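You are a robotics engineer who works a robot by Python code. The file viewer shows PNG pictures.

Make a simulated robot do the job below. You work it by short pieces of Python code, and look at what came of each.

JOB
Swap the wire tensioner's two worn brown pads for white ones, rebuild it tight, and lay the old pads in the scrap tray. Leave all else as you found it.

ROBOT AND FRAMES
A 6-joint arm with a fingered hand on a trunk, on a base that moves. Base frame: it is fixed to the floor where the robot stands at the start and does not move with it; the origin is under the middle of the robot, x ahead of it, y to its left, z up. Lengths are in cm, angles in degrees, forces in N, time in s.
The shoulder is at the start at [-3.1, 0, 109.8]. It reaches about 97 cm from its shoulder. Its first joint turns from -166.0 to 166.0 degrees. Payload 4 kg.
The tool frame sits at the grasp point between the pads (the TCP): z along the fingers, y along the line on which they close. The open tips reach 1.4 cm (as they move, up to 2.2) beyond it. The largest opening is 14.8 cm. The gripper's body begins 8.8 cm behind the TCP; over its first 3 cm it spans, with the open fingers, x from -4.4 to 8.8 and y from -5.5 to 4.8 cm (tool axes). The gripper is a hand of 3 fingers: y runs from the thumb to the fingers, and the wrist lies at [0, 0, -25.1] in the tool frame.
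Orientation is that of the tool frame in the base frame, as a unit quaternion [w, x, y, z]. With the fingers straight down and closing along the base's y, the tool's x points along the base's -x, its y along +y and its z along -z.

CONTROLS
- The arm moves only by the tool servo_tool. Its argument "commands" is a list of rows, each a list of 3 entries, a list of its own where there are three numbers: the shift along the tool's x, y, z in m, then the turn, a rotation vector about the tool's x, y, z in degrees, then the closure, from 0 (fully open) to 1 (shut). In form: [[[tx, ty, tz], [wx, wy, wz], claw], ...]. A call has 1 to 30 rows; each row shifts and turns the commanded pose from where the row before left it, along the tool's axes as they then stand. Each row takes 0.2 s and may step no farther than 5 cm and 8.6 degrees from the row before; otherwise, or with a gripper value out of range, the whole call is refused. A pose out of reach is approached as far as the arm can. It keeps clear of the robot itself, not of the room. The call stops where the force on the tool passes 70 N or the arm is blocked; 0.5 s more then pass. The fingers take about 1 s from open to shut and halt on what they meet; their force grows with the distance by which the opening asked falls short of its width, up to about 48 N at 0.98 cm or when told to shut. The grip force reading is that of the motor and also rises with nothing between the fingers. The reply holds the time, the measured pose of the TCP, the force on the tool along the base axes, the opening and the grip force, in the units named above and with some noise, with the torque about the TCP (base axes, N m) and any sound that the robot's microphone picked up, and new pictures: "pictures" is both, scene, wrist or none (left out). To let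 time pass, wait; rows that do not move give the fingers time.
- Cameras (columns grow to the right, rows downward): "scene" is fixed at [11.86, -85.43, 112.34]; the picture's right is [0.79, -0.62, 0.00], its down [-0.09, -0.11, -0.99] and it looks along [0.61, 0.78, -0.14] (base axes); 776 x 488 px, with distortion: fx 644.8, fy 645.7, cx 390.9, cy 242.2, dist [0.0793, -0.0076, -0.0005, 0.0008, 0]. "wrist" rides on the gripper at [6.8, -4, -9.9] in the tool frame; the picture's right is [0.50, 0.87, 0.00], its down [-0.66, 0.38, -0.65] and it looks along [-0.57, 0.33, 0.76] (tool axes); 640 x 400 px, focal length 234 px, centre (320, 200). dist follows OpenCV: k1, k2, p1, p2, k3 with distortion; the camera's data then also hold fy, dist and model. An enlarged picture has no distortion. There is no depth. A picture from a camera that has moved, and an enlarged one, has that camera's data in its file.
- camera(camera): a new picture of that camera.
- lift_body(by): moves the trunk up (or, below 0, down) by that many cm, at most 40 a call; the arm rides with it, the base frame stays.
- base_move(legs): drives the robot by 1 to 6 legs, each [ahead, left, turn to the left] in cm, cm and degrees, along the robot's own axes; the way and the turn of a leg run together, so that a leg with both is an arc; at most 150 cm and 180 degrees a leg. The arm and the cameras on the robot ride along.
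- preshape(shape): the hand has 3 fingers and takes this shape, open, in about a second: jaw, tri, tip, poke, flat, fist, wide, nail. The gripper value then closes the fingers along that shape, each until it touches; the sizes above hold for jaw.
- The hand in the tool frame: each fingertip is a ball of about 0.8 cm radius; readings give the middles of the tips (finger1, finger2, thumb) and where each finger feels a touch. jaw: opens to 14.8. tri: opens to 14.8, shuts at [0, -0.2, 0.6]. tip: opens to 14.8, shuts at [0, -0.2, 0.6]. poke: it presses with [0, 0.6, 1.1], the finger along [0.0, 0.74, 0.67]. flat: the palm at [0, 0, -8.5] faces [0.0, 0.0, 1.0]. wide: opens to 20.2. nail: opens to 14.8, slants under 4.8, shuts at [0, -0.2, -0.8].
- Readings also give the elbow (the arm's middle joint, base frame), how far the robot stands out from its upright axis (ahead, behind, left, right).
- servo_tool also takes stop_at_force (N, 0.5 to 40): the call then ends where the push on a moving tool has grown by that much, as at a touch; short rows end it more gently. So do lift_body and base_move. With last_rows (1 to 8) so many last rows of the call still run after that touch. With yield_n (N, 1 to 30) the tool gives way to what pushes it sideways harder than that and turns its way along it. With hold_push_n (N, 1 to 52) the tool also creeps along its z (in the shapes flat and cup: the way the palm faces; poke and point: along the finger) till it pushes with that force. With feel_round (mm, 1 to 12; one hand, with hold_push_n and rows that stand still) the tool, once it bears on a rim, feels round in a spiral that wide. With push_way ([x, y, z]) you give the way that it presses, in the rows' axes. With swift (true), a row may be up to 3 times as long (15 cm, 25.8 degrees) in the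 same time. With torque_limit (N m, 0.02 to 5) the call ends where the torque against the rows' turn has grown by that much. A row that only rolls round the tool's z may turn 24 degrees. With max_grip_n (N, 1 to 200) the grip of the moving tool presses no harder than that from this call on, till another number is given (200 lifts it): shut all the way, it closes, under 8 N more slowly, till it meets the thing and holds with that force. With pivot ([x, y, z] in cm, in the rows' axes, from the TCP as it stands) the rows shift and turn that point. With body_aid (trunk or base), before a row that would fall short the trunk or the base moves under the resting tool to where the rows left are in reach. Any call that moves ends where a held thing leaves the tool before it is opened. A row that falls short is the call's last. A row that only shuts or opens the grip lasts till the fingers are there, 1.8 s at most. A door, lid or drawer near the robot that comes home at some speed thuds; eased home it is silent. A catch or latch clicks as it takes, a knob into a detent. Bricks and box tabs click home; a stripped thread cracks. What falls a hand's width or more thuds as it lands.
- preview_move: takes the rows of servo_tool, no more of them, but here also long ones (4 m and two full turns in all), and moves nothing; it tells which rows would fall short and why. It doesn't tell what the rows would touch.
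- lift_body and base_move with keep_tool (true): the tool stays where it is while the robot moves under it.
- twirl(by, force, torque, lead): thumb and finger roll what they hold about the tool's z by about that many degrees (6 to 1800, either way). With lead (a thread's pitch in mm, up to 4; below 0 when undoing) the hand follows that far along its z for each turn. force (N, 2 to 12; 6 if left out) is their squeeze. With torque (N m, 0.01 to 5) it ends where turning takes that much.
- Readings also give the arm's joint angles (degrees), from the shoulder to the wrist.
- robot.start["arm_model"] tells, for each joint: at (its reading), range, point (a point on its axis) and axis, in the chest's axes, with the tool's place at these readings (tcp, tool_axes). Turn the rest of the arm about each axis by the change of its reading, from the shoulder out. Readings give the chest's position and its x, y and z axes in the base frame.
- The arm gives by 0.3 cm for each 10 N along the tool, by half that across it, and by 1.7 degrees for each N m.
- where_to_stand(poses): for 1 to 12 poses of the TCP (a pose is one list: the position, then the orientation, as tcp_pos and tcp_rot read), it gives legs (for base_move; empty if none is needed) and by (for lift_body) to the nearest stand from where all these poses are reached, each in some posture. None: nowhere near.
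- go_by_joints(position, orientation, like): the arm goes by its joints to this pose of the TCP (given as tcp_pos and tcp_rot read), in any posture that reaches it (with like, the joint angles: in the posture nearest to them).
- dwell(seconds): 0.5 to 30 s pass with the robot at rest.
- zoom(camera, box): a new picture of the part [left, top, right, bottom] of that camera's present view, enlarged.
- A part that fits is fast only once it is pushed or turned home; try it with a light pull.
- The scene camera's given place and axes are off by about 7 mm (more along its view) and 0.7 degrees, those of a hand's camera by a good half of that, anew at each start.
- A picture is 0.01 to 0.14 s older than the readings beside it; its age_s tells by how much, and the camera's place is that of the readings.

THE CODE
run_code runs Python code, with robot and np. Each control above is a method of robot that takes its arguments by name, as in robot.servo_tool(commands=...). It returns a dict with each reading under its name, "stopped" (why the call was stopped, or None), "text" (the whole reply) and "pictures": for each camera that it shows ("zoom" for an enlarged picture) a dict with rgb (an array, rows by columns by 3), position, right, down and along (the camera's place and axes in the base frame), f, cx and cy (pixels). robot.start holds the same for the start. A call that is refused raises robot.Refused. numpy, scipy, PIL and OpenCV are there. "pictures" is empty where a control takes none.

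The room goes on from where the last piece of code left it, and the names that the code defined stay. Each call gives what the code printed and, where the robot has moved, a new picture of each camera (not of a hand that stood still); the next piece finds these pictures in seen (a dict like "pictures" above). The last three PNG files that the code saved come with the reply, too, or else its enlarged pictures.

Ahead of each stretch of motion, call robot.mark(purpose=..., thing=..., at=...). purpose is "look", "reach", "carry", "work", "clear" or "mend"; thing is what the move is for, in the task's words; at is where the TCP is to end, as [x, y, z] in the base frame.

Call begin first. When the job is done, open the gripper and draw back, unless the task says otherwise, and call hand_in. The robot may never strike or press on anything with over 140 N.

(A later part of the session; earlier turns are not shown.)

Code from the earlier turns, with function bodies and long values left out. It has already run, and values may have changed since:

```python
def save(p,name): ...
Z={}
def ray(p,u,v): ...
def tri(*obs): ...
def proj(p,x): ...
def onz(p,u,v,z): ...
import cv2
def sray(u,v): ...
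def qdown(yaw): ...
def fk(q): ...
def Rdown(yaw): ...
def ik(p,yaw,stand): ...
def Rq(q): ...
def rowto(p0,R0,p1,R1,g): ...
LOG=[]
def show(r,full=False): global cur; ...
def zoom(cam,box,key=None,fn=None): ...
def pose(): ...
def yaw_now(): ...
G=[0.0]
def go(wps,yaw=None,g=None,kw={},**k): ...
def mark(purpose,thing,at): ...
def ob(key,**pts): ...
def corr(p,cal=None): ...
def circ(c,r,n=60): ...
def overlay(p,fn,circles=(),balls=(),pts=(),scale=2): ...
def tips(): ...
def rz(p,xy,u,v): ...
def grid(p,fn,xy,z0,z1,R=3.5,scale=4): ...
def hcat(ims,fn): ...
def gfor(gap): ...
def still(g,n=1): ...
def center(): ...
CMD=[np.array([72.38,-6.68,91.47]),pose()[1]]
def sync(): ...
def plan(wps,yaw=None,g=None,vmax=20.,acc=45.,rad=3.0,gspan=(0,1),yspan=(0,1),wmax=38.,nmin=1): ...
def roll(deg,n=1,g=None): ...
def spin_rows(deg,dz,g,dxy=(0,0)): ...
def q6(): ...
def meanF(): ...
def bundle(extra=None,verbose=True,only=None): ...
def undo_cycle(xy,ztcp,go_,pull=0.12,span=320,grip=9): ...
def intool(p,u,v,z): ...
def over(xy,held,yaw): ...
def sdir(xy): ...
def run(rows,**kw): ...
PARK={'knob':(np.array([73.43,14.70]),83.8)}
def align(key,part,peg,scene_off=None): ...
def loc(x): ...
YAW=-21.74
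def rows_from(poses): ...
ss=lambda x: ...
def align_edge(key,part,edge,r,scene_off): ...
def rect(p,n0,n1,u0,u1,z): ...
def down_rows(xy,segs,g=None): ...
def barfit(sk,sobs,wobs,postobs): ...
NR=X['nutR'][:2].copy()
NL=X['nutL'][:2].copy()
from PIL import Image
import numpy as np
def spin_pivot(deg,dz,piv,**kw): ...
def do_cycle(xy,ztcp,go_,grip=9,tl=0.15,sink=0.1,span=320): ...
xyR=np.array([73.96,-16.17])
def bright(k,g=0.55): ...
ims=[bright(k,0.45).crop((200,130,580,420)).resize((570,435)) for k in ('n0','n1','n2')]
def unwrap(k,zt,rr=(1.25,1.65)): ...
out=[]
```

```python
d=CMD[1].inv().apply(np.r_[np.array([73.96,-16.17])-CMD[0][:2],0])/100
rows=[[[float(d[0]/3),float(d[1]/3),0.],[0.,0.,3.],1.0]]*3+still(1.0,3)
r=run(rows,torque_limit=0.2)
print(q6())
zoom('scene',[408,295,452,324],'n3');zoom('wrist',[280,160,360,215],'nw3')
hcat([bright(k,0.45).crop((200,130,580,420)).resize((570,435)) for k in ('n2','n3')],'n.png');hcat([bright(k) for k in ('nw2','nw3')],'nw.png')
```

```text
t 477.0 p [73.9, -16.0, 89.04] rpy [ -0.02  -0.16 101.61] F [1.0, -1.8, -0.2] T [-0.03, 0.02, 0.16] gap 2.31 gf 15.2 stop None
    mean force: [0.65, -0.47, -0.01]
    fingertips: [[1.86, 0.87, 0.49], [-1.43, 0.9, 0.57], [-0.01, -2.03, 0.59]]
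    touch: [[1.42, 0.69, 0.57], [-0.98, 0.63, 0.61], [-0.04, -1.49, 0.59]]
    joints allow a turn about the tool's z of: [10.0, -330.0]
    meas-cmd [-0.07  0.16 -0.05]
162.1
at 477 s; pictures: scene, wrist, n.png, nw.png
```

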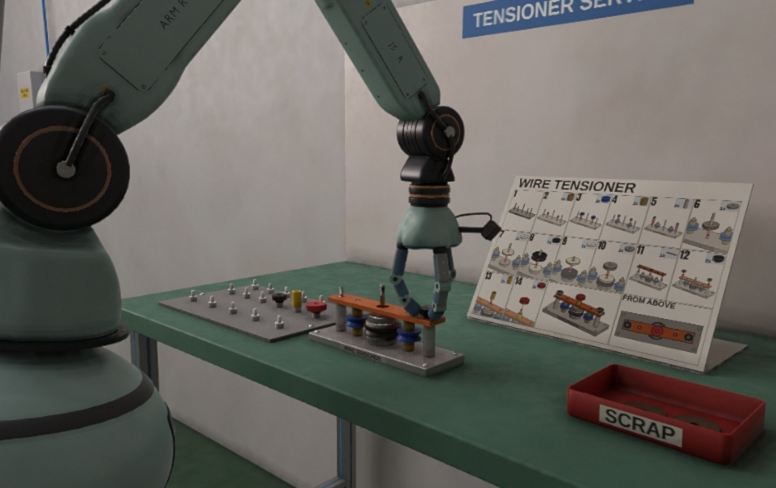

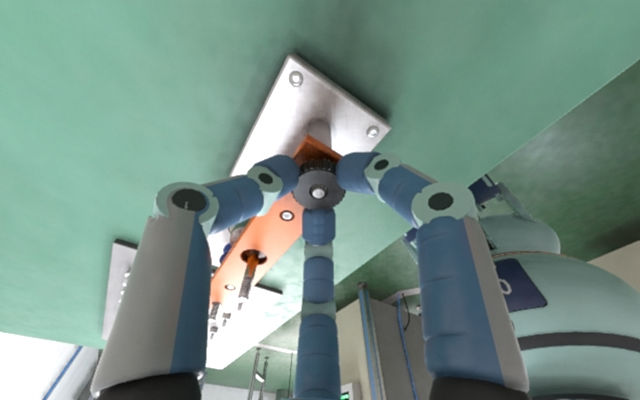

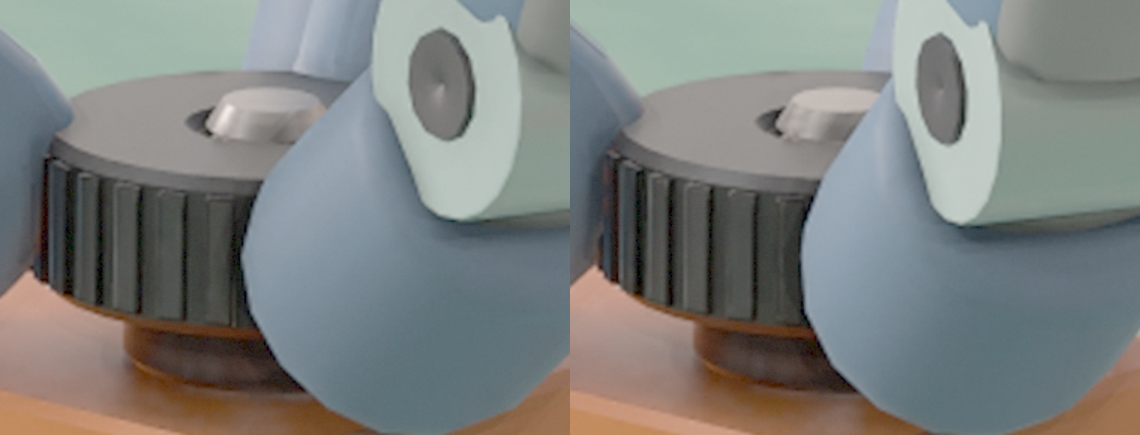

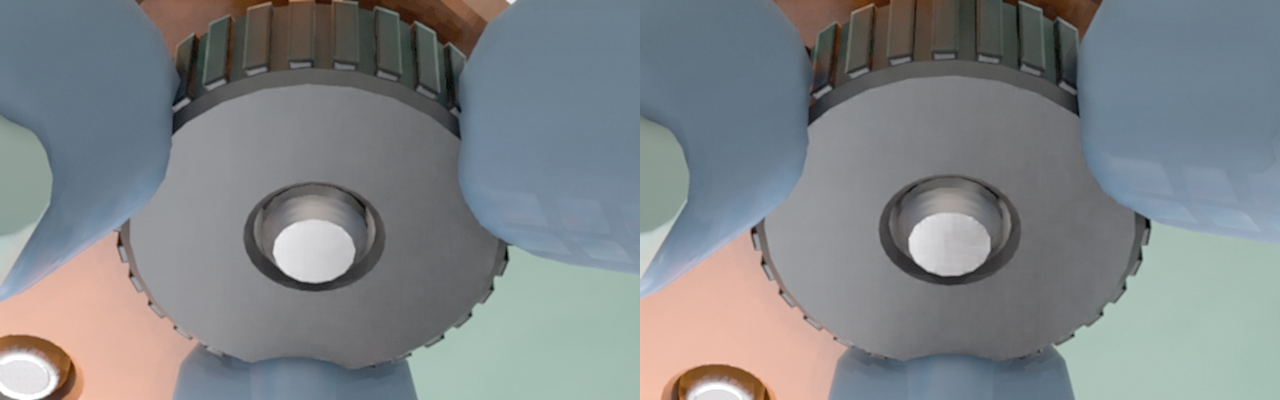

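```python
for i,l in enumerate(LOG[:75]):
    if 'tcp_pos' not in l: continue
    ja=l.get('joint angles') or l.get('joint_angles')
    extra=[x for x in l['text'].split('\n') if ('roll' in x or 'twirl' in x or 'slip' in x or 'sound' in x or 'stopped' in x)]
    print(i,l['time'],l['tcp_pos'],'q6',ja[-1] if ja else None,'T',l['torque'][2],'F',l['contact_force'],'gap',l['finger_gap'],'gf',l['grasp_force'],extra)
```

```text
0 2.0 [60.25, -28.74, 108.77] q6 -122.5 T 0.01 F [0.4, -0.3, 0.7] gap 14.82 gf 0.0 []
1 2.9 [60.16, -28.71, 108.85] q6 -122.5 T -0.01 F [-0.3, -0.5, -0.3] gap 14.82 gf 0.1 []
2 5.3 [71.74, -6.87, 96.06] q6 -61.9 T 0.01 F [-0.5, -0.3, -0.2] gap 7.22 gf 0.1 []
3 6.6 [72.35, -6.71, 91.49] q6 -61.0 T 0.0 F [0.6, 0.6, -0.1] gap 5.38 gf 0.0 []
4 8.9 [72.37, -6.71, 90.79] q6 -61.0 T 0.02 F [-0.4, 1.1, 0.5] gap 3.15 gf 3.9 []
5 9.9 [72.3, -6.69, 90.74] q6 -61.6 T 0.02 F [-5.0, 3.4, -1.8] gap 3.22 gf 14.9 []
6 10.6 [72.32, -6.65, 90.74] q6 -63.9 T 0.01 F [-5.6, 1.4, 0.0] gap 3.2 gf 15.0 []
7 11.2 [72.34, -6.67, 90.75] q6 -67.8 T -0.03 F [-5.7, 0.2, 0.5] gap 3.17 gf 15.1 []
8 11.7 [72.34, -6.69, 90.75] q6 -70.1 T 0.01 F [-5.1, 1.0, 0.2] gap 3.17 gf 15.5 []
9 12.4 [72.26, -6.67, 90.77] q6 -69.8 T -0.04 F [1.7, -1.9, 0.0] gap 3.17 gf 8.9 []
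10 43.5 [72.62, -6.59, 90.91] q6 -70.1 T -0.01 F [-0.2, 0.0, 0.9] gap 4.11 gf 0.0 ['fingers rolled: -360.0']
11 44.5 [72.45, -6.51, 91.01] q6 -70.0 T -0.04 F [0.1, 0.4, 0.4] gap 3.1 gf 6.5 []
12 46.2 [72.37, -6.87, 91.17] q6 -160.6 T -0.03 F [4.1, -3.5, -0.4] gap 3.05 gf 9.3 []
13 47.8 [72.32, -6.82, 91.19] q6 -160.7 T -0.02 F [0.3, 0.0, 0.3] gap 4.83 gf 0.1 []
14 52.7 [72.42, -6.62, 91.11] q6 160.6 T -0.02 F [0.9, -1.6, 0.0] gap 3.11 gf 6.0 []
15 56.4 [72.4, -6.52, 91.17] q6 -160.9 T -0.06 F [0.9, 3.3, -1.8] gap 3.16 gf 9.0 []
16 62.1 [72.39, -6.69, 91.12] q6 160.0 T 0.02 F [1.7, 0.2, -0.3] gap 3.18 gf 6.3 []
17 65.9 [72.45, -6.73, 91.26] q6 -159.9 T -0.03 F [-2.1, 1.3, -2.2] gap 3.06 gf 8.4 []
18 71.8 [72.62, -6.72, 91.29] q6 160.2 T -0.03 F [-0.3, -0.8, -0.4] gap 3.17 gf 8.3 []
19 75.5 [72.43, -6.73, 91.45] q6 -160.2 T -0.04 F [-0.6, -0.4, -4.5] gap 3.07 gf 9.2 []
20 81.6 [72.43, -6.69, 91.46] q6 160.3 T 0.04 F [-0.8, 0.2, 0.5] gap 3.47 gf 6.3 []
21 85.4 [72.41, -6.57, 91.62] q6 -159.9 T 0.02 F [1.5, 3.1, -0.3] gap 3.32 gf 8.6 []
22 86.7 [72.42, -6.43, 93.9] q6 -159.6 T -0.03 F [-0.7, -0.1, -1.2] gap 3.53 gf 5.9 []
23 91.1 [73.7, 14.63, 87.58] q6 -35.0 T 0.01 F [1.4, 0.1, -0.3] gap 3.38 gf 5.9 []
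24 93.4 [73.65, 14.76, 84.0] q6 -34.3 T 0.02 F [-0.9, 0.0, -0.3] gap 3.4 gf 7.1 ["stopped in row 6: the force on the tool changed by as much as was asked; the commanded pose now lies on the row's line, as far along as the tool got"]
25 94.4 [73.71, 14.76, 84.05] q6 -34.3 T 0.02 F [0.3, 0.2, 0.3] gap 5.17 gf 0.0 []
26 96.9 [72.41, -6.77, 89.03] q6 -61.7 T 0.01 F [0.6, -0.1, 0.3] gap 3.31 gf 0.1 []
27 98.8 [72.61, -6.74, 89.04] q6 -61.4 T 0.01 F [-0.8, -1.8, 0.2] gap 1.24 gf 8.9 []
28 100.5 [72.66, -6.38, 94.99] q6 -61.4 T 0.02 F [0.2, 0.4, -0.2] gap 1.28 gf 8.7 []
29 103.2 [72.74, 19.95, 87.53] q6 -29.2 T 0.0 F [-0.5, 0.0, -1.4] gap 1.21 gf 9.0 []
30 105.2 [72.47, 19.97, 84.72] q6 -28.5 T 0.0 F [0.3, -1.0, 0.5] gap 1.21 gf 9.1 ["stopped in row 5: the force on the tool changed by as much as was asked; the commanded pose now lies on the row's line, as far along as the tool got"]
31 106.2 [72.46, 20.01, 84.67] q6 -28.5 T 0.02 F [-0.3, 0.0, 0.7] gap 3.09 gf 0.0 []
32 110.1 [71.12, 2.95, 88.87] q6 43.2 T -0.02 F [0.1, 0.3, 0.3] gap 4.3 gf 0.0 []
33 111.7 [71.13, 2.98, 88.92] q6 43.2 T -0.03 F [0.7, 0.9, -0.2] gap 2.42 gf 8.4 []
34 112.4 [71.16, 3.05, 88.89] q6 36.9 T -0.02 F [-0.3, 2.8, -0.3] gap 2.41 gf 11.1 []
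35 113.0 [71.15, 3.08, 88.86] q6 30.9 T -0.07 F [0.2, 0.8, 0.9] gap 2.45 gf 8.4 []
36 115.5 [71.2, 3.0, 88.92] q6 -159.8 T -0.04 F [0.1, -0.8, 0.3] gap 2.62 gf 6.1 []
37 121.3 [71.17, 3.05, 88.89] q6 160.2 T 0.02 F [0.0, 0.2, -0.5] gap 2.39 gf 8.9 []
38 125.0 [71.18, 2.92, 89.11] q6 -160.6 T 0.0 F [-0.6, -0.1, -2.8] gap 2.38 gf 8.6 []
39 130.9 [71.25, 3.1, 89.09] q6 160.7 T 0.01 F [0.5, -0.2, -0.3] gap 2.48 gf 8.5 []
40 134.6 [71.3, 3.07, 89.15] q6 -159.9 T -0.03 F [-0.6, 0.0, 0.8] gap 2.39 gf 8.9 []
41 140.4 [71.29, 3.09, 89.13] q6 159.6 T -0.01 F [0.0, 0.9, 0.3] gap 2.27 gf 6.3 []
42 144.1 [71.26, 2.95, 89.37] q6 -159.9 T -0.04 F [1.7, -1.2, -5.6] gap 2.16 gf 9.0 []
43 150.3 [71.22, 2.94, 89.34] q6 160.2 T 0.02 F [0.6, 1.2, -0.2] gap 2.32 gf 8.9 []
44 154.0 [71.32, 2.97, 89.66] q6 -160.6 T -0.01 F [0.0, 0.4, -0.2] gap 2.28 gf 8.9 []
45 155.2 [71.1, 2.89, 91.25] q6 -160.5 T 0.0 F [0.4, -0.1, -1.3] gap 2.28 gf 8.9 []
46 159.6 [71.85, 25.71, 87.0] q6 -24.3 T 0.01 F [0.7, 0.2, 0.6] gap 2.28 gf 9.6 []
47 161.9 [71.8, 25.76, 83.32] q6 -24.0 T -0.02 F [0.2, 0.4, 1.4] gap 2.33 gf 8.8 ["stopped in row 6: the force on the tool changed by as much as was asked; the commanded pose now lies on the row's line, as far along as the tool got"]
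48 162.9 [71.96, 25.71, 83.37] q6 -24.0 T -0.03 F [0.1, -0.5, -0.4] gap 4.02 gf 0.1 []
49 167.4 [73.93, -16.23, 89.03] q6 49.1 T 0.01 F [-0.2, 0.1, -0.3] gap 4.26 gf 0.1 []
50 168.9 [73.75, -16.26, 88.94] q6 48.9 T -0.05 F [0.2, 0.8, 0.0] gap 2.43 gf 8.0 []
51 171.6 [73.98, -16.02, 88.98] q6 -159.8 T -0.06 F [3.8, 4.1, 0.6] gap 2.42 gf 9.3 []
52 178.1 [74.01, -16.42, 89.12] q6 159.7 T -0.01 F [1.1, -0.6, -0.6] gap 2.44 gf 6.0 []
53 181.8 [73.87, -16.2, 89.18] q6 -160.1 T -0.02 F [0.5, 0.4, 0.3] gap 2.49 gf 9.0 []
54 187.3 [73.83, -16.32, 89.35] q6 160.3 T -0.01 F [1.0, 0.0, -1.2] gap 2.3 gf 6.3 []
55 191.2 [73.85, -16.22, 89.45] q6 -160.3 T -0.02 F [0.8, 2.9, 0.5] gap 2.31 gf 9.3 []
56 196.8 [73.84, -16.21, 89.47] q6 160.4 T 0.01 F [0.9, 1.5, 0.5] gap 2.55 gf 6.0 []
57 200.7 [73.88, -16.15, 89.58] q6 -160.3 T -0.04 F [0.3, 4.8, 0.5] gap 2.29 gf 9.5 []
58 207.2 [73.58, -16.26, 89.53] q6 160.3 T -0.02 F [-0.1, 0.1, 0.1] gap 2.62 gf 6.6 []
59 210.9 [73.84, -16.23, 89.81] q6 -160.8 T 0.0 F [0.7, 4.2, -1.9] gap 2.51 gf 8.6 []
60 217.7 [73.71, -16.28, 89.67] q6 160.7 T -0.01 F [-0.4, 1.3, -0.4] gap 2.55 gf 9.2 []
61 221.5 [73.84, -16.31, 89.87] q6 -160.1 T 0.01 F [-0.7, 3.7, -0.2] gap 2.56 gf 8.6 []
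62 228.3 [73.79, -16.26, 89.71] q6 160.2 T 0.0 F [1.0, -1.1, 0.3] gap 2.43 gf 9.2 []
63 232.0 [73.86, -16.38, 89.99] q6 -159.8 T -0.03 F [2.1, 1.2, -0.5] gap 2.41 gf 9.3 []
64 233.1 [73.96, -16.31, 91.32] q6 -159.8 T 0.02 F [0.0, -0.2, -0.3] gap 2.39 gf 9.0 []
65 236.7 [71.21, 31.35, 87.25] q6 -19.7 T -0.02 F [-0.2, 0.0, 0.4] gap 2.45 gf 9.5 []
66 239.0 [71.18, 31.38, 83.56] q6 -19.5 T 0.02 F [0.0, 0.8, 1.7] gap 2.51 gf 8.9 ["stopped in row 6: the force on the tool changed by as much as was asked; the commanded pose now lies on the row's line, as far along as the tool got"]
67 240.0 [71.04, 31.38, 83.45] q6 -19.5 T -0.05 F [-0.1, 0.3, 1.4] gap 4.0 gf 0.1 []
68 243.6 [71.37, -6.86, 87.59] q6 -60.0 T 0.01 F [0.1, -0.3, 0.5] gap 8.21 gf 0.0 []
69 245.6 [71.54, -6.73, 87.95] q6 -59.8 T 0.05 F [-0.3, 1.4, -0.7] gap 4.55 gf 0.0 []
70 246.5 [71.61, -6.76, 87.81] q6 -59.9 T 0.03 F [-1.6, 0.5, 0.5] gap 3.96 gf 0.0 []
71 248.4 [71.39, -6.8, 87.94] q6 -59.5 T -0.13 F [-4.2, 0.7, 2.7] gap 3.17 gf 14.0 []
72 249.3 [71.61, -6.85, 87.86] q6 -59.8 T 0.0 F [-0.4, 0.2, 0.0] gap 13.98 gf 0.1 []
73 253.0 [73.52, -6.57, 87.6] q6 -0.3 T -0.02 F [0.6, 0.6, -0.1] gap 8.7 gf 0.0 []
74 254.5 [73.29, -6.44, 87.49] q6 -0.2 T 0.0 F [1.2, 0.7, -0.4] gap 4.78 gf 8.0 []
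at 477 s; pictures: none, as the robot has not moved
```

```python
print(PARK, yaw_now())
zoom('scene',[220,250,349,331],'s102','s102.png')
```

```text
{'knob': (array([73.43, 14.7 ]), 83.8), 'sleeve': (array([72.55, 20.1 ]), 84.85), 'nutL': (array([71.82, 25.76]), 83.35), 'nutR': (array([71.1 , 31.34]), 83.4), 'bridge': (array([73.43, 20.53]), 84.35), 'disc': (array([62.55, 26.92]), 83.05), 'wheel': (array([61.52, 33.95]), 83.15)} 101.60664544755583
at 477 s; pictures: s102.png
```

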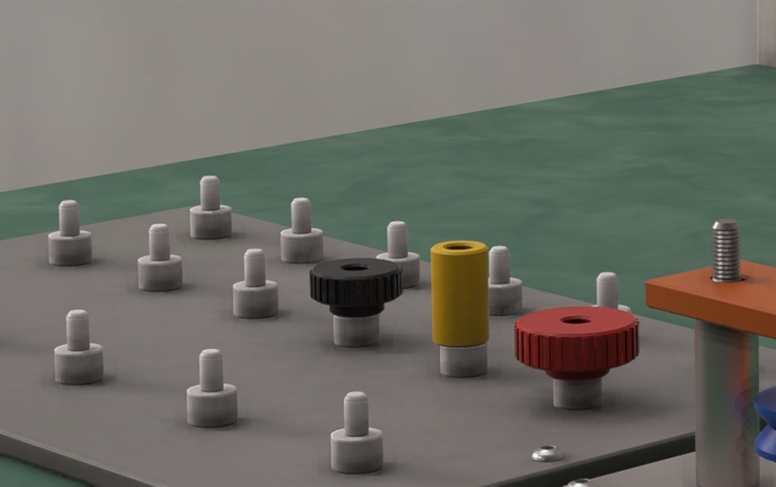

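```python
def plan_long(wps,dyaw,g=None,n=30,rad=3.0,frac=0.25,gspan=(0,1),wmax=8.5):
    """like plan, but with a turn of dyaw (any size) spread over n rows"""
    p0,R0=CMD
    pts=[p0]+[np.array(w,float) for w in wps];dense=[pts[0]]
    for i in range(1,len(pts)-1):
        a,b,c=pts[i-1],pts[i],pts[i+1];la,lc=np.linalg.norm(b-a),np.linalg.norm(c-b)
        ri=rad[i-1] if hasattr(rad,'__len__') else rad
        s=b-(b-a)/la*min(ri,la*(0.9 if i==1 else 0.5)); e=b+(c-b)/lc*min(ri,lc*(0.9 if i==len(pts)-2 else 0.5))
        for t in np.linspace(0,1,15): dense.append((1-t)**2*s+2*t*(1-t)*b+t*t*e)
    dense.append(pts[-1]);dense=np.array(dense)
    s=np.r_[0,np.cumsum(np.linalg.norm(np.diff(dense,axis=0),axis=1)+1e-9)];L=s[-1]
    def prof(t):
        v=1/(1-frac)
        if t<frac: return .5*v*t*t/frac
        if t>1-frac: return 1-.5*v*(1-t)**2/frac
        return v*(t-frac/2)
    w=np.ones(n);w[0]=w[-1]=0.55;w=w/w.sum()*dyaw;assert abs(w).max()<=wmax,abs(w).max()
    y0=(R0*Rdown(0).inv()).as_euler('xyz',degrees=True)[2];ys=y0+np.cumsum(w)
    g0=G[0];g1=g0 if g is None else g
    poses=[]
    for i in range(1,n+1):
        u=prof(i/n);p=np.array([np.interp(u*L,s,dense[:,k]) for k in range(3)])
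        poses.append((p,ys[i-1],g0+(g1-g0)*np.clip((u-gspan[0])/(gspan[1]-gspan[0]),0,1)))
    return rows_from(poses)
mark('clear','right black nut',[*NR,93.8])
run(still(gfor(4.1)))
xy=PARK['nutL'][0]
y0=(CMD[1]*Rdown(0).inv()).as_euler('xyz',degrees=True)[2];dy=(YAW-y0)%360;print(y0,dy)
rows=plan_long([[*CMD[0][:2],94.2],[71.8,8,94.2],[*xy,90.5],[*xy,87.0]],dy,n=30,rad=[2.5,6,3],frac=0.22)
pv=robot.preview_move(commands=rows);print(pv['text'][:300])
mark('reach','left black nut',[*xy,83.35])
run(rows);print(q6())
zoom('wrist',[240,100,410,206],'w103','w103.png')
zoom('scene',[220,250,349,331],'s103','s103.png')
```

```text
t 478.1 p [73.88, -15.91, 89.15] rpy [ -0.16   0.02 101.45] F [-0.3, -1.2, -0.2] T [0.01, 0.0, 0.02] gap 4.17 gf 0.0 stop None
    mean force: [0.11, -0.49, 0.08]
    fingertips: [[2.59, 1.41, 0.62], [-2.55, 1.47, 0.58], [0.02, -2.97, 0.54]]
    joints allow a turn about the tool's z of: [10.0, -330.0]
    meas-cmd [-0.09  0.25  0.06]
101.99000000000002 236.26999999999998
every row is in reach
fingertips at the last pose, as now bent (base frame): [[70.2, 28.2, 86.5], [74.9, 26.4, 86.5], [70.9, 23.3, 86.5]]
t 484.6 p [72.03, 26.1, 87.02] rpy [ -0.04   0.22 -22.26] F [0.3, 0.8, 0.1] T [-0.01, 0.0, -0.02] gap 4.13 gf 0.0 stop None
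    fingertips: [[2.5, 1.38, 0.68], [-2.55, 1.47, 0.58], [0.02, -2.97, 0.54]]
    joints allow a turn about the tool's z of: [190.0, -150.0]
    meas-cmd [0.21 0.34 0.02]
-22.9
at 485 s; pictures: scene, wrist, w103.png, s103.png
```

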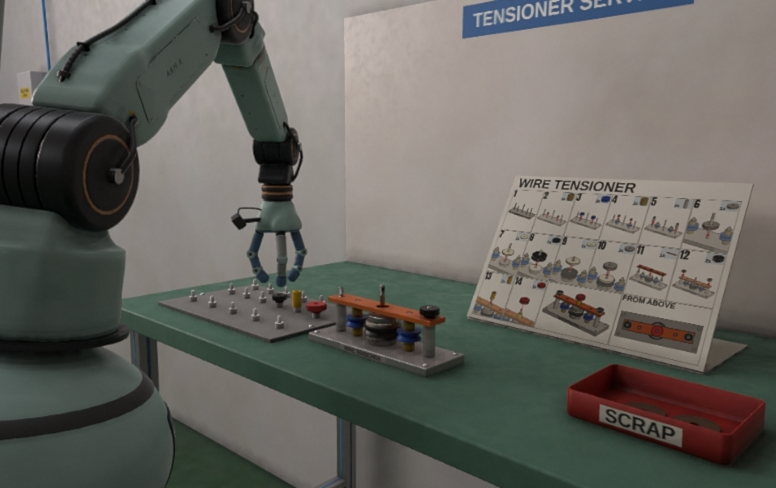

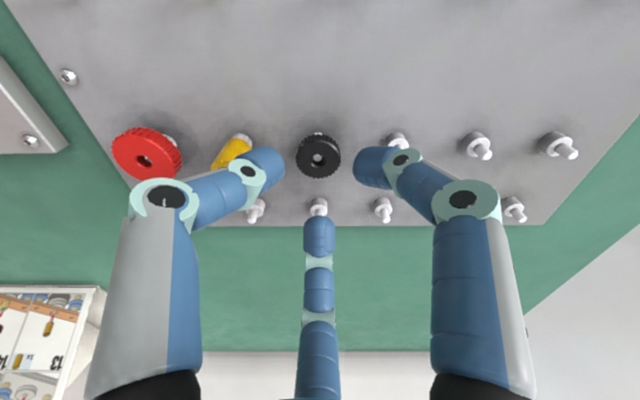

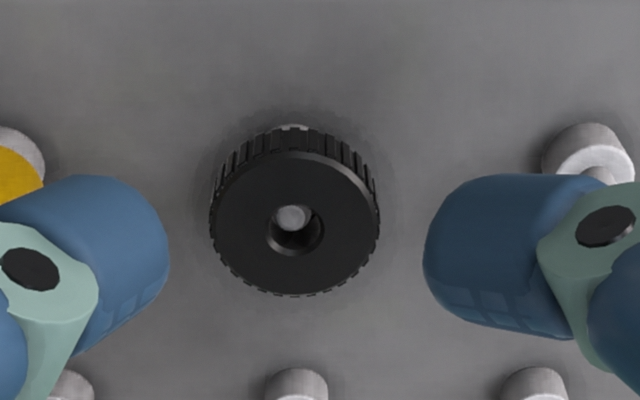

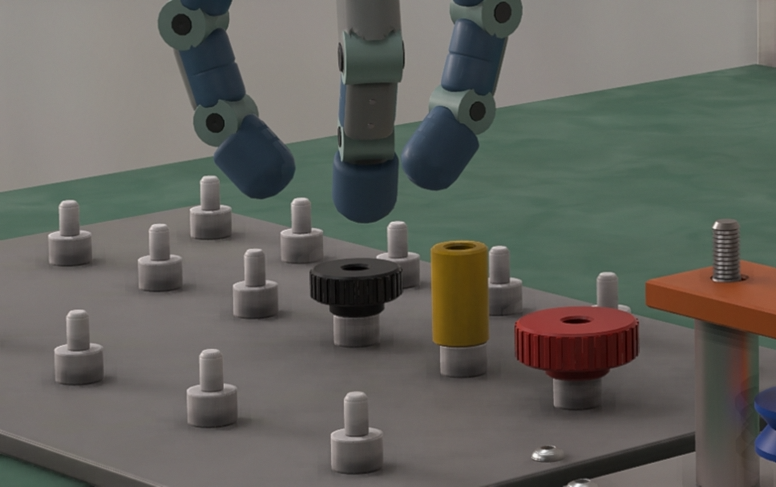

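```python
x=onz(corr(Z['w103']),295,229,83.57);print(x)
CMD[0]=CMD[0]+np.array([0.08,0.24,0.]);CMD[1]=Rdown(-22.1)
xy=(x[:2]+PARK['nutL'][0])/2
rows=plan([[*xy,85.5],[*xy,83.33]],YAW,None,vmax=6,acc=15,rad=1.0)
run(rows+still(G[0]),stop_at_force=5) if False else run(rows)
zoom('wrist',[240,100,410,206],'w104','w104.png')
print(intool(Z['w104'],300,350,83.57))
```

```text
[71.97 25.88 83.57]
t 486.3 p [72.11, 25.81, 83.38] rpy [ -0.02   0.11 -21.9 ] F [-0.8, -0.1, 0.3] T [0.02, 0.02, 0.01] gap 4.13 gf 0.1 stop None
    fingertips: [[2.5, 1.38, 0.68], [-2.55, 1.47, 0.58], [0.02, -2.97, 0.54]]
    joints allow a turn about the tool's z of: [190.0, -150.0]
    meas-cmd [ 0.22 -0.01  0.05]
[ 0.12 -0.08 -0.19]
at 486 s; pictures: scene, wrist, w104.png
```

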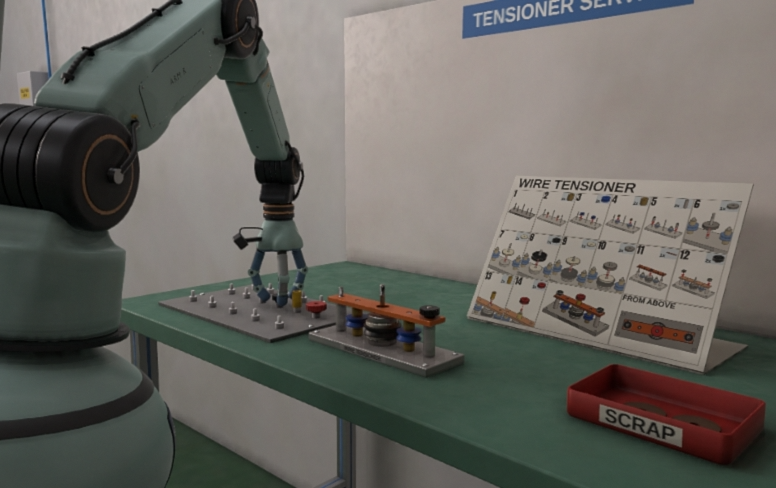

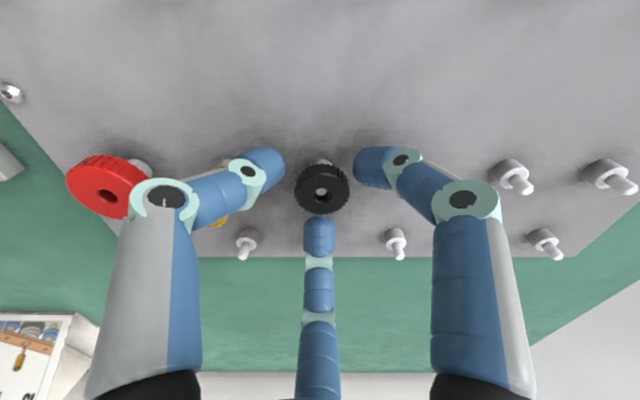

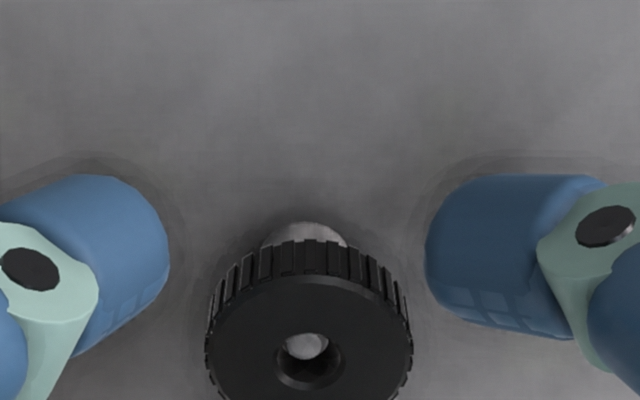

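```python
h=intool(Z['w104'],309,361,83.57);print(h)
dw=pose()[1].apply([h[0],h[1],0])[:2];print(dw)
run(rows_from([([*(CMD[0][:2]+0.8*dw),CMD[0][2]],YAW,G[0])])+still(1.0),max_grip_n=9)
print(center())
assert 2.0<cur['finger_gap']<2.8
mark('carry','left black nut onto its post',[*NL,89.4])
run(down_rows(CMD[0][:2],[(84.0,1.6),(85.2,3.0)]),stop_at_force=6) if False else None
xy=CMD[0][:2].copy()
rows=plan([[*xy,88.5],[71.5,13,92.6],[*NL,92.6],[*NL,91.2]],92,None,vmax=14,acc=14,rad=[2.5,4,1.3],yspan=(0.08,0.97))
print(len(rows))
run(rows);print(q6())
zoom('scene',[280,255,409,336],'s105','s105.png')
zoom('wrist',[240,100,410,206],'w105','w105.png')
grid(Z['s105'],'g.png',NL,87,92.5,2.5)
```

```text
[ 0.    0.14 -0.19]
[0.05 0.13]
t 487.6 p [72.12, 25.81, 83.23] rpy [ -0.02   0.11 -21.9 ] F [0.3, -1.3, 0.0] T [-0.01, 0.03, -0.01] gap 2.24 gf 9.1 stop None
    fingertips: [[1.77, 1.08, 0.6], [-1.6, 0.9, 0.53], [-0.02, -1.91, 0.63]]
    touch: [[1.41, 0.76, 0.61], [-1.11, 0.74, 0.59], [0.07, -1.23, 0.6]]
    joints allow a turn about the tool's z of: [190.0, -150.0]
    meas-cmd [ 0.19 -0.11 -0.1 ]
(array([72.  , 25.89, 82.64]), 1.9435026097635868)
26
t 493.3 p [71.35, 2.82, 91.17] rpy [ 0.41  0.08 91.62] F [0.0, 0.0, -0.1] T [-0.04, 0.0, 0.03] gap 2.33 gf 9.0 stop None
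    fingertips: [[1.86, 1.04, 0.5], [-1.6, 0.86, 0.48], [-0.02, -1.91, 0.63]]
    touch: [[1.43, 0.8, 0.45], [-1.09, 0.7, 0.55], [0.16, -1.31, 0.55]]
    joints allow a turn about the tool's z of: [330.0, -10.0]
    meas-cmd [ 0.23 -0.14 -0.03]
-159.8
at 493 s; pictures: scene, wrist, s105.png, w105.png, g.png
```

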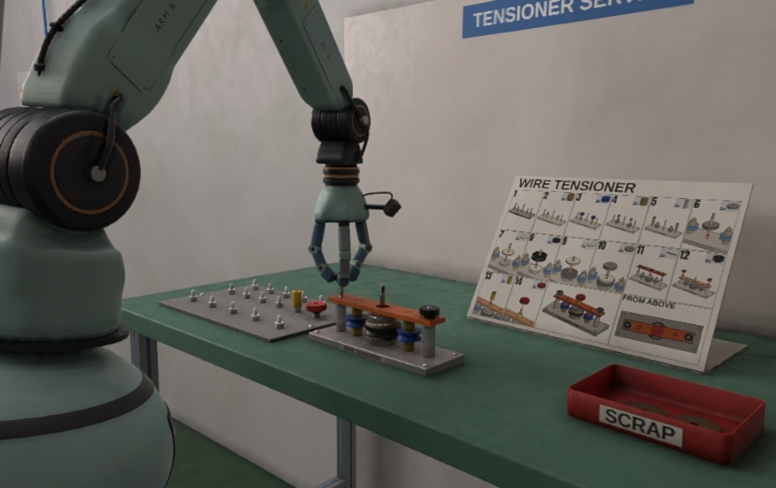

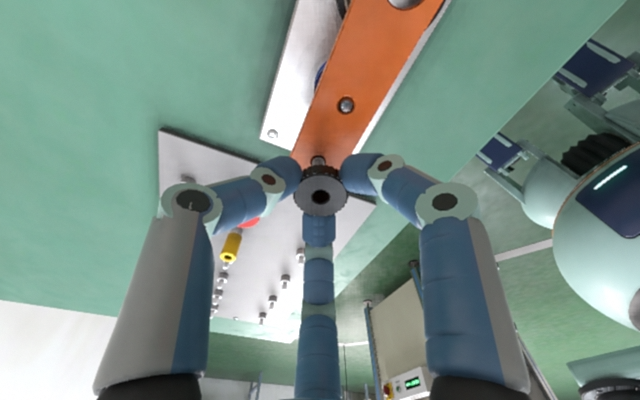

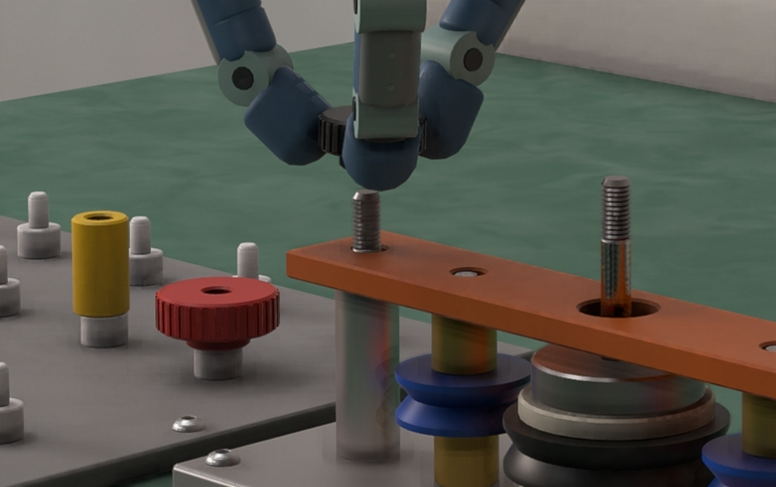

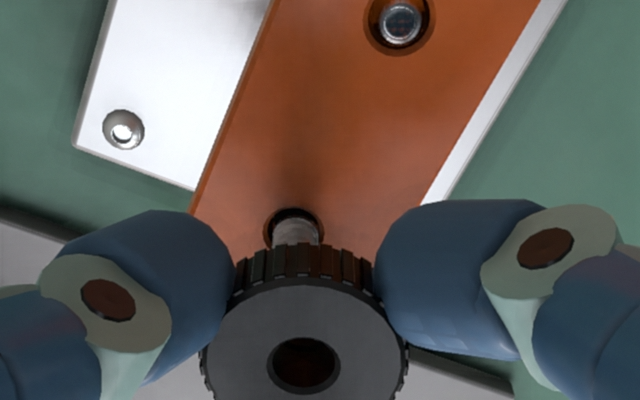

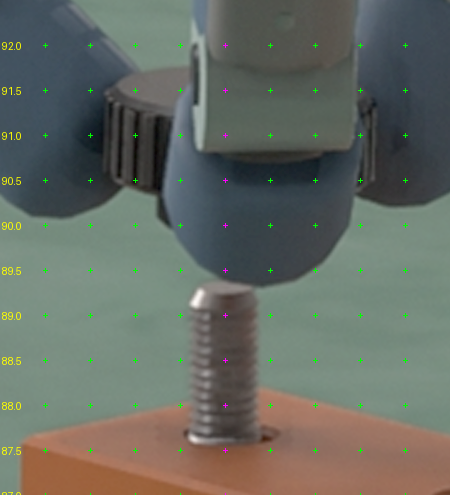

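```python
d=align('w105',(303,366,91.47),(295,233,87.7),0.18)
CMD[0]=CMD[0]+np.array([0.15,-0.08,0])
lag=(pose()[0]-CMD[0])[:2]
t=CMD[0][:2]-d+0.35*lag
print(t)
run(down_rows(t,[(90.55,1.0)]),stop_at_force=3)
zoom('scene',[280,255,409,336],'s106','s106.png')
zoom('wrist',[240,100,410,206],'w106','w106.png')
grid(Z['s106'],'g.png',NL,87,92.5,2.5)
```

```text
part [71.32  2.68] peg [71.37  2.87] offset [-0.05 -0.19] scene-right 0.07
fused [ 0.01 -0.28]
[71.29  3.14]
t 494.5 p [71.35, 3.11, 90.59] rpy [ 0.08 -0.24 91.94] F [-0.5, 0.2, 0.2] T [-0.02, 0.0, -0.02] gap 2.33 gf 9.1 stop None
    fingertips: [[1.86, 1.04, 0.5], [-1.6, 0.86, 0.48], [-0.02, -1.91, 0.63]]
    touch: [[1.41, 0.85, 0.55], [-1.11, 0.65, 0.48], [0.03, -1.24, 0.6]]
    joints allow a turn about the tool's z of: [330.0, -10.0]
    meas-cmd [ 0.06 -0.03  0.04]
at 494 s; pictures: scene, wrist, s106.png, w106.png, g.png
```

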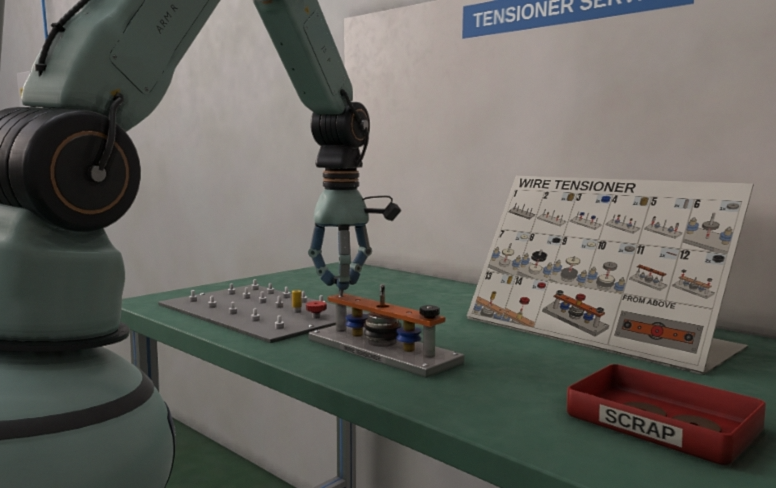

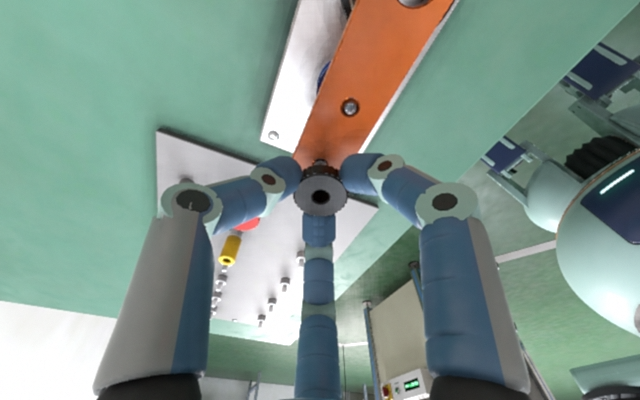

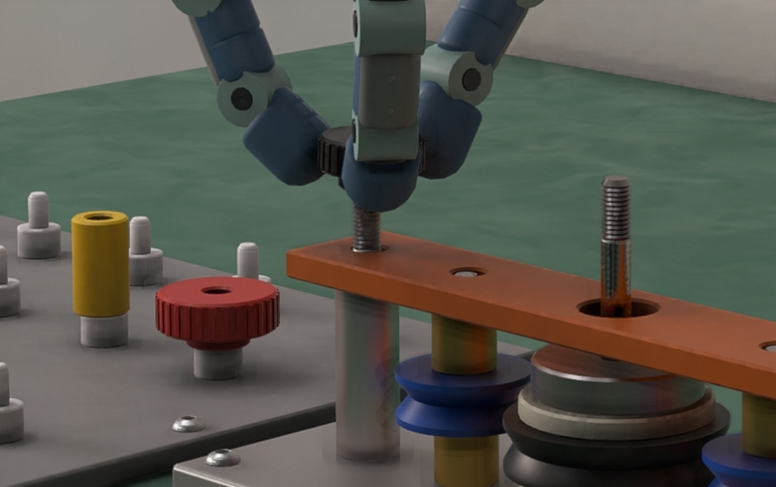

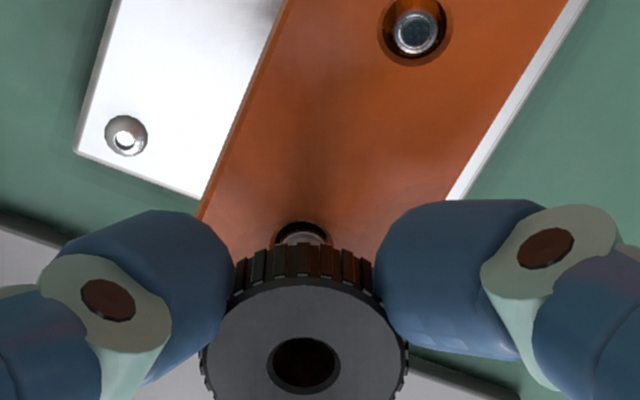

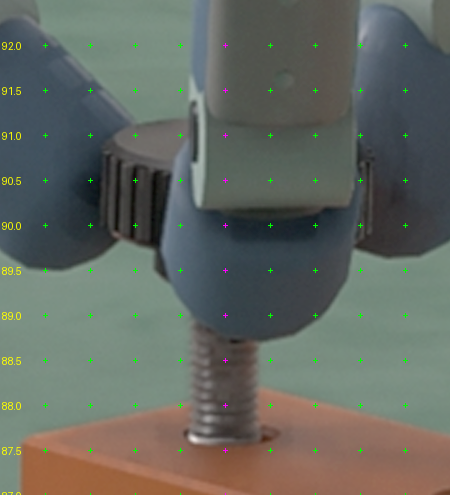

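```python
d=align('w106',(303,366,90.9),(303,246.5,87.7),0.14)
t=CMD[0][:2]-1.0*d
print(t)
r=run(down_rows(t,[(90.45,0.3),(89.15,0.8)]),stop_at_force=3.5)
zoom('scene',[280,255,409,336],'s107','s107.png')
zoom('wrist',[240,100,410,206],'w107','w107.png')
grid(Z['s107'],'g.png',NL,87,92.5,2.5)
```

```text
part [71.37  2.86] peg [71.35  2.91] offset [ 0.02 -0.05] scene-right 0.04
fused [ 0.07 -0.13]
[71.21  3.27]
t 497.3 p [71.24, 3.23, 89.54] rpy [ 0.08 -0.24 91.94] F [0.6, -0.5, -0.3] T [0.0, -0.03, 0.02] gap 2.38 gf 9.3 stop stopped in row 11: the force on the tool changed by as much as was asked; the commanded pose now lies on the row's line, as far along as the tool got
    fingertips: [[1.86, 1.13, 0.47], [-1.6, 0.86, 0.48], [-0.02, -1.91, 0.63]]
    touch: [[1.5, 0.78, 0.54], [-1.15, 0.64, 0.5], [0.08, -1.28, 0.6]]
    joints allow a turn about the tool's z of: [330.0, -10.0]
    stopped in row 11: the force on the tool changed by as much as was asked; the commanded pose now lies on the row's line, as far along as the tool got
    meas-cmd [ 0.03 -0.04  0.  ]
at 497 s; pictures: scene, wrist, s107.png, w107.png, g.png
```

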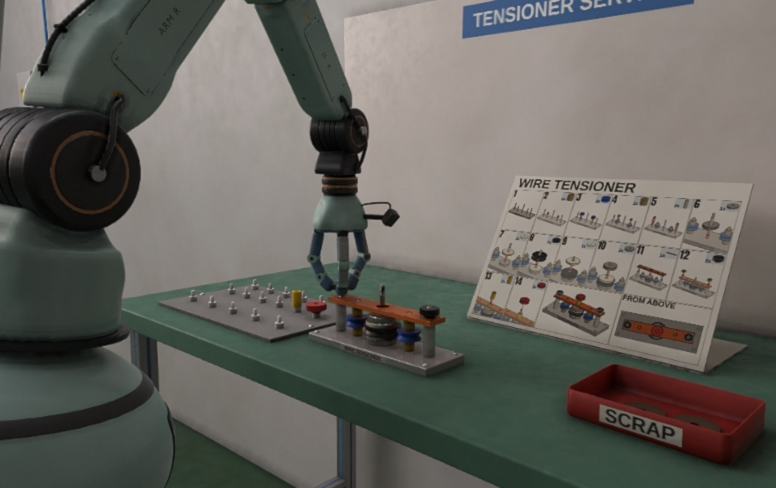

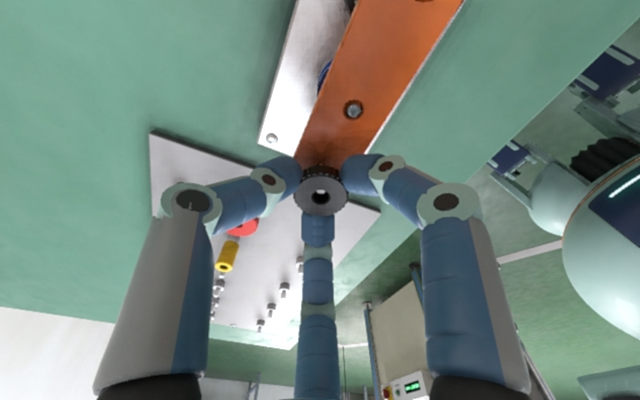

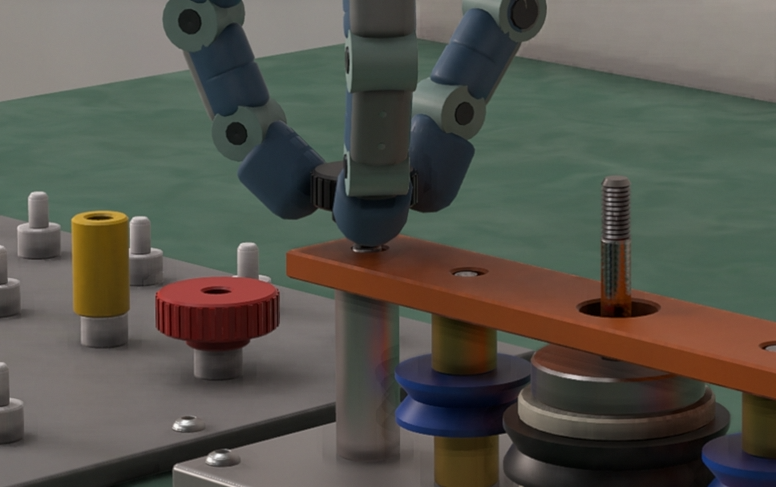

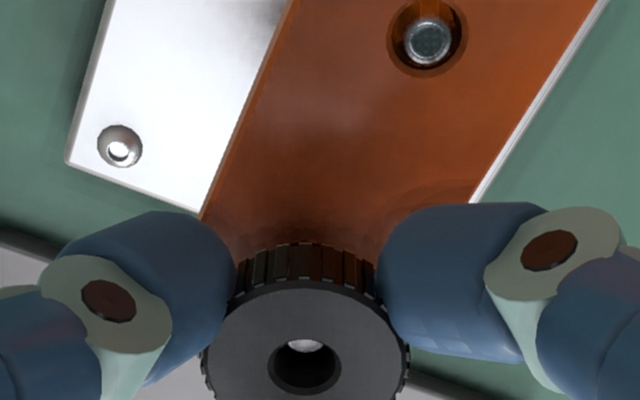

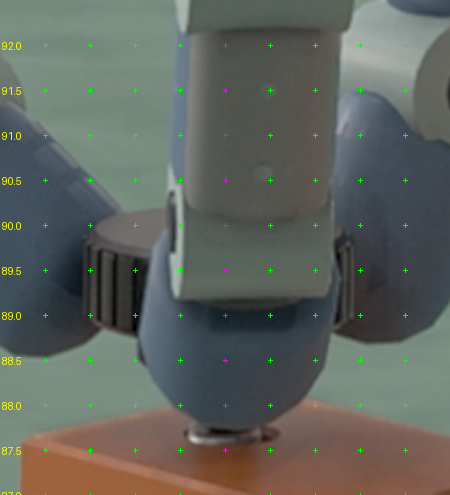

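```python
c,rad=center();p,R=pose();piv=R.inv().apply(c-p);print(c,rad,piv)
mark('work','screw the left black nut down',[*NL,88.95])
def spin_pivot(deg,dz0,dz1,piv,**kw):
    p0,R0=CMD[0].copy(),CMD[1]
    rows=spin_rows(deg,0,1.0);rows[0][0]=[0.,0.,-dz0/100];rows[-1][0]=[0.,0.,-dz1/100]
    r=run(rows,pivot=[float(piv[0]),float(piv[1]),0.],**kw)
    pv=np.array([piv[0],piv[1],0.])
    CMD[0]=CMD[0]+R0.apply(pv)-CMD[1].apply(pv)
    print('    meas-cmd (pivot)',pose()[0]-CMD[0])
    return r
r=spin_pivot(160-q6(),-0.35,-0.06,piv,torque_limit=0.25)
print(q6(),center())
zoom('scene',[280,255,409,336],'s108','s108.png')
grid(Z['s108'],'g.png',NL,87,92.5,2.5)
```

```text
[71.19  3.03 89.01] 1.9757397597503068 [0.2  0.05 0.53]
t 500.9 p [71.02, 3.29, 89.13] rpy [  0.05  -0.1  132.35] F [4.2, -1.8, 1.0] T [0.01, -0.02, -0.02] gap 2.33 gf 9.2 stop None
    fingertips: [[1.87, 1.09, 0.58], [-1.54, 0.89, 0.45], [-0.02, -1.91, 0.63]]
    touch: [[1.4, 0.72, 0.53], [-1.02, 0.59, 0.46], [0.12, -1.34, 0.6]]
    joints allow a turn about the tool's z of: [10.0, -330.0]
    meas-cmd [-0.19  0.02 -0.  ]
    meas-cmd (pivot) [-0.05  0.04 -0.  ]
160.5 (array([71.14,  3.1 , 88.58]), 1.9582647809271645)
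at 501 s; pictures: scene, wrist, s108.png, g.png
```

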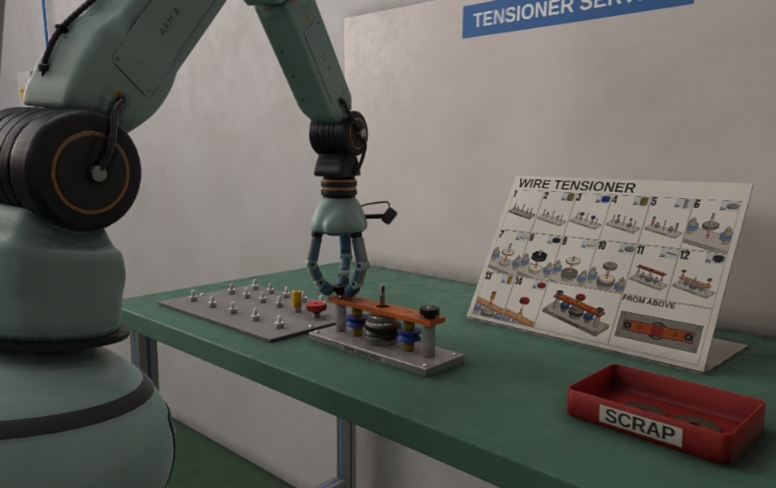

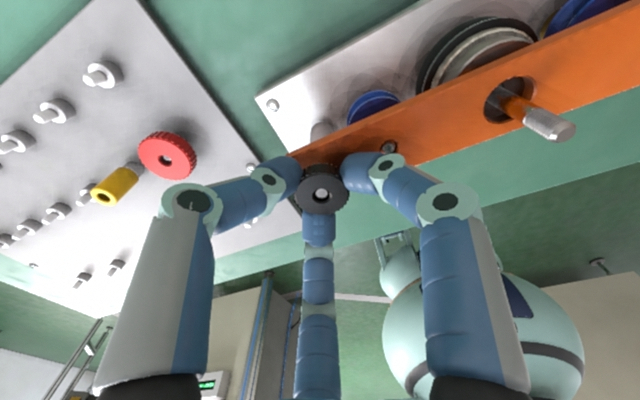

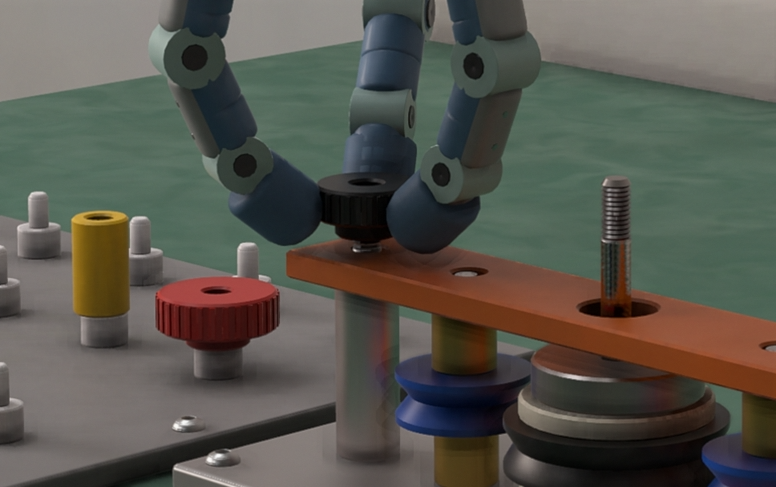

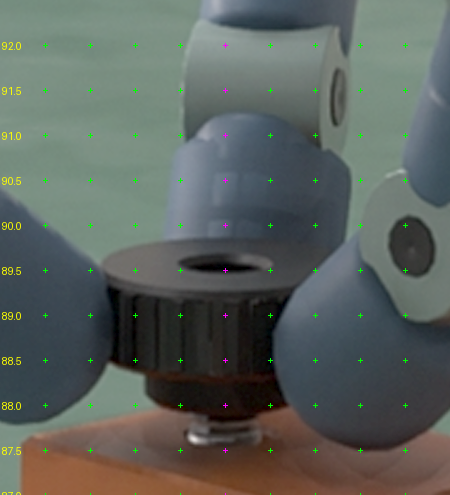

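```python
xyL=np.array([71.19,3.03])
for z in (89.2,89.14,89.08):
    r=do_cycle(xyL,z,gfor(4.0),sink=0.07)
    if r['stopped']: break
zoom('scene',[280,255,409,336],'s109','s109.png')
grid(Z['s109'],'g.png',NL,87,92.5,2.5)
```

```text
t 506.6 p [71.17, 3.02, 88.89] rpy [ 0.08 -0.08 92.92] F [0.5, 0.1, 0.6] T [0.0, -0.01, 0.03] gap 2.7 gf 5.7 stop None
    fingertips: [[1.78, 1.02, 0.64], [-1.68, 1.01, 0.55], [-0.02, -2.11, 0.51]]
    touch: [[1.29, 0.63, 0.59], [-1.15, 0.73, 0.53], [0.1, -1.53, 0.52]]
    joints allow a turn about the tool's z of: [330.0, -10.0]
    meas-cmd [-0.02 -0.01 -0.31]
t 510.2 p [71.17, 3.03, 88.84] rpy [ -0.16  -0.2  132.82] F [2.5, -2.3, 0.0] T [-0.01, 0.01, 0.01] gap 2.47 gf 8.7 stop None
    fingertips: [[1.71, 0.99, 0.6], [-1.62, 1.04, 0.53], [-0.01, -2.05, 0.62]]
    touch: [[1.32, 0.72, 0.53], [-1.19, 0.66, 0.49], [0.17, -1.53, 0.59]]
    joints allow a turn about the tool's z of: [10.0, -330.0]
    meas-cmd [-0.02  0.   -0.29]
  stroke 319.9 centre (array([71.24,  3.06, 88.26]), 1.9849998073822537)
t 515.9 p [71.24, 3.01, 89.18] rpy [ 0.16 -0.   91.94] F [0.3, 0.4, -0.2] T [0.0, -0.02, 0.01] gap 2.46 gf 6.3 stop None
    fingertips: [[1.71, 0.99, 0.6], [-1.69, 1.03, 0.61], [0.03, -2.19, 0.58]]
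    touch: [[1.18, 0.57, 0.62], [-1.28, 0.61, 0.63], [0.02, -1.47, 0.65]]
    joints allow a turn about the tool's z of: [330.0, -10.0]
    meas-cmd [ 0.05 -0.02  0.04]
t 519.5 p [71.15, 3.03, 88.92] rpy [ -0.21  -0.09 132.35] F [0.5, 0.2, -0.1] T [-0.01, 0.02, 0.03] gap 2.42 gf 5.9 stop None
    fingertips: [[1.71, 0.99, 0.6], [-1.59, 1.05, 0.62], [-0.03, -2.04, 0.57]]
    touch: [[1.27, 0.66, 0.6], [-1.16, 0.67, 0.53], [-0.12, -1.52, 0.54]]
    joints allow a turn about the tool's z of: [10.0, -330.0]
    meas-cmd [-0.04  0.   -0.15]
  stroke 319.4 centre (array([71.23,  3.05, 88.32]), 1.975454117088298)
t 525.3 p [71.19, 3.05, 88.73] rpy [-0.09 -0.24 92.43] F [0.6, -0.5, 0.1] T [0.0, -0.02, 0.0] gap 2.43 gf 9.0 stop None
    fingertips: [[1.75, 0.87, 0.52], [-1.72, 1.02, 0.52], [-0.03, -2.04, 0.57]]
    touch: [[1.23, 0.63, 0.54], [-1.34, 0.51, 0.42], [-0.13, -1.54, 0.57]]
    joints allow a turn about the tool's z of: [330.0, -10.0]
    meas-cmd [ 0.    0.02 -0.35]
t 528.9 p [71.15, 2.94, 88.75] rpy [ -0.01  -0.26 132.46] F [1.7, -3.0, 0.5] T [-0.04, 0.01, 0.01] gap 2.43 gf 8.6 stop None
    fingertips: [[1.72, 0.96, 0.61], [-1.72, 1.02, 0.52], [-0.11, -1.91, 0.62]]
    touch: [[1.19, 0.62, 0.64], [-1.24, 0.7, 0.51], [-0.11, -1.37, 0.63]]
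    joints allow a turn about the tool's z of: [10.0, -330.0]
    meas-cmd [-0.04 -0.09 -0.26]
  stroke 320.0 centre (array([71.1 ,  2.92, 88.17]), 1.9608732850115191)
at 529 s; pictures: scene, wrist, s109.png, g.png
```

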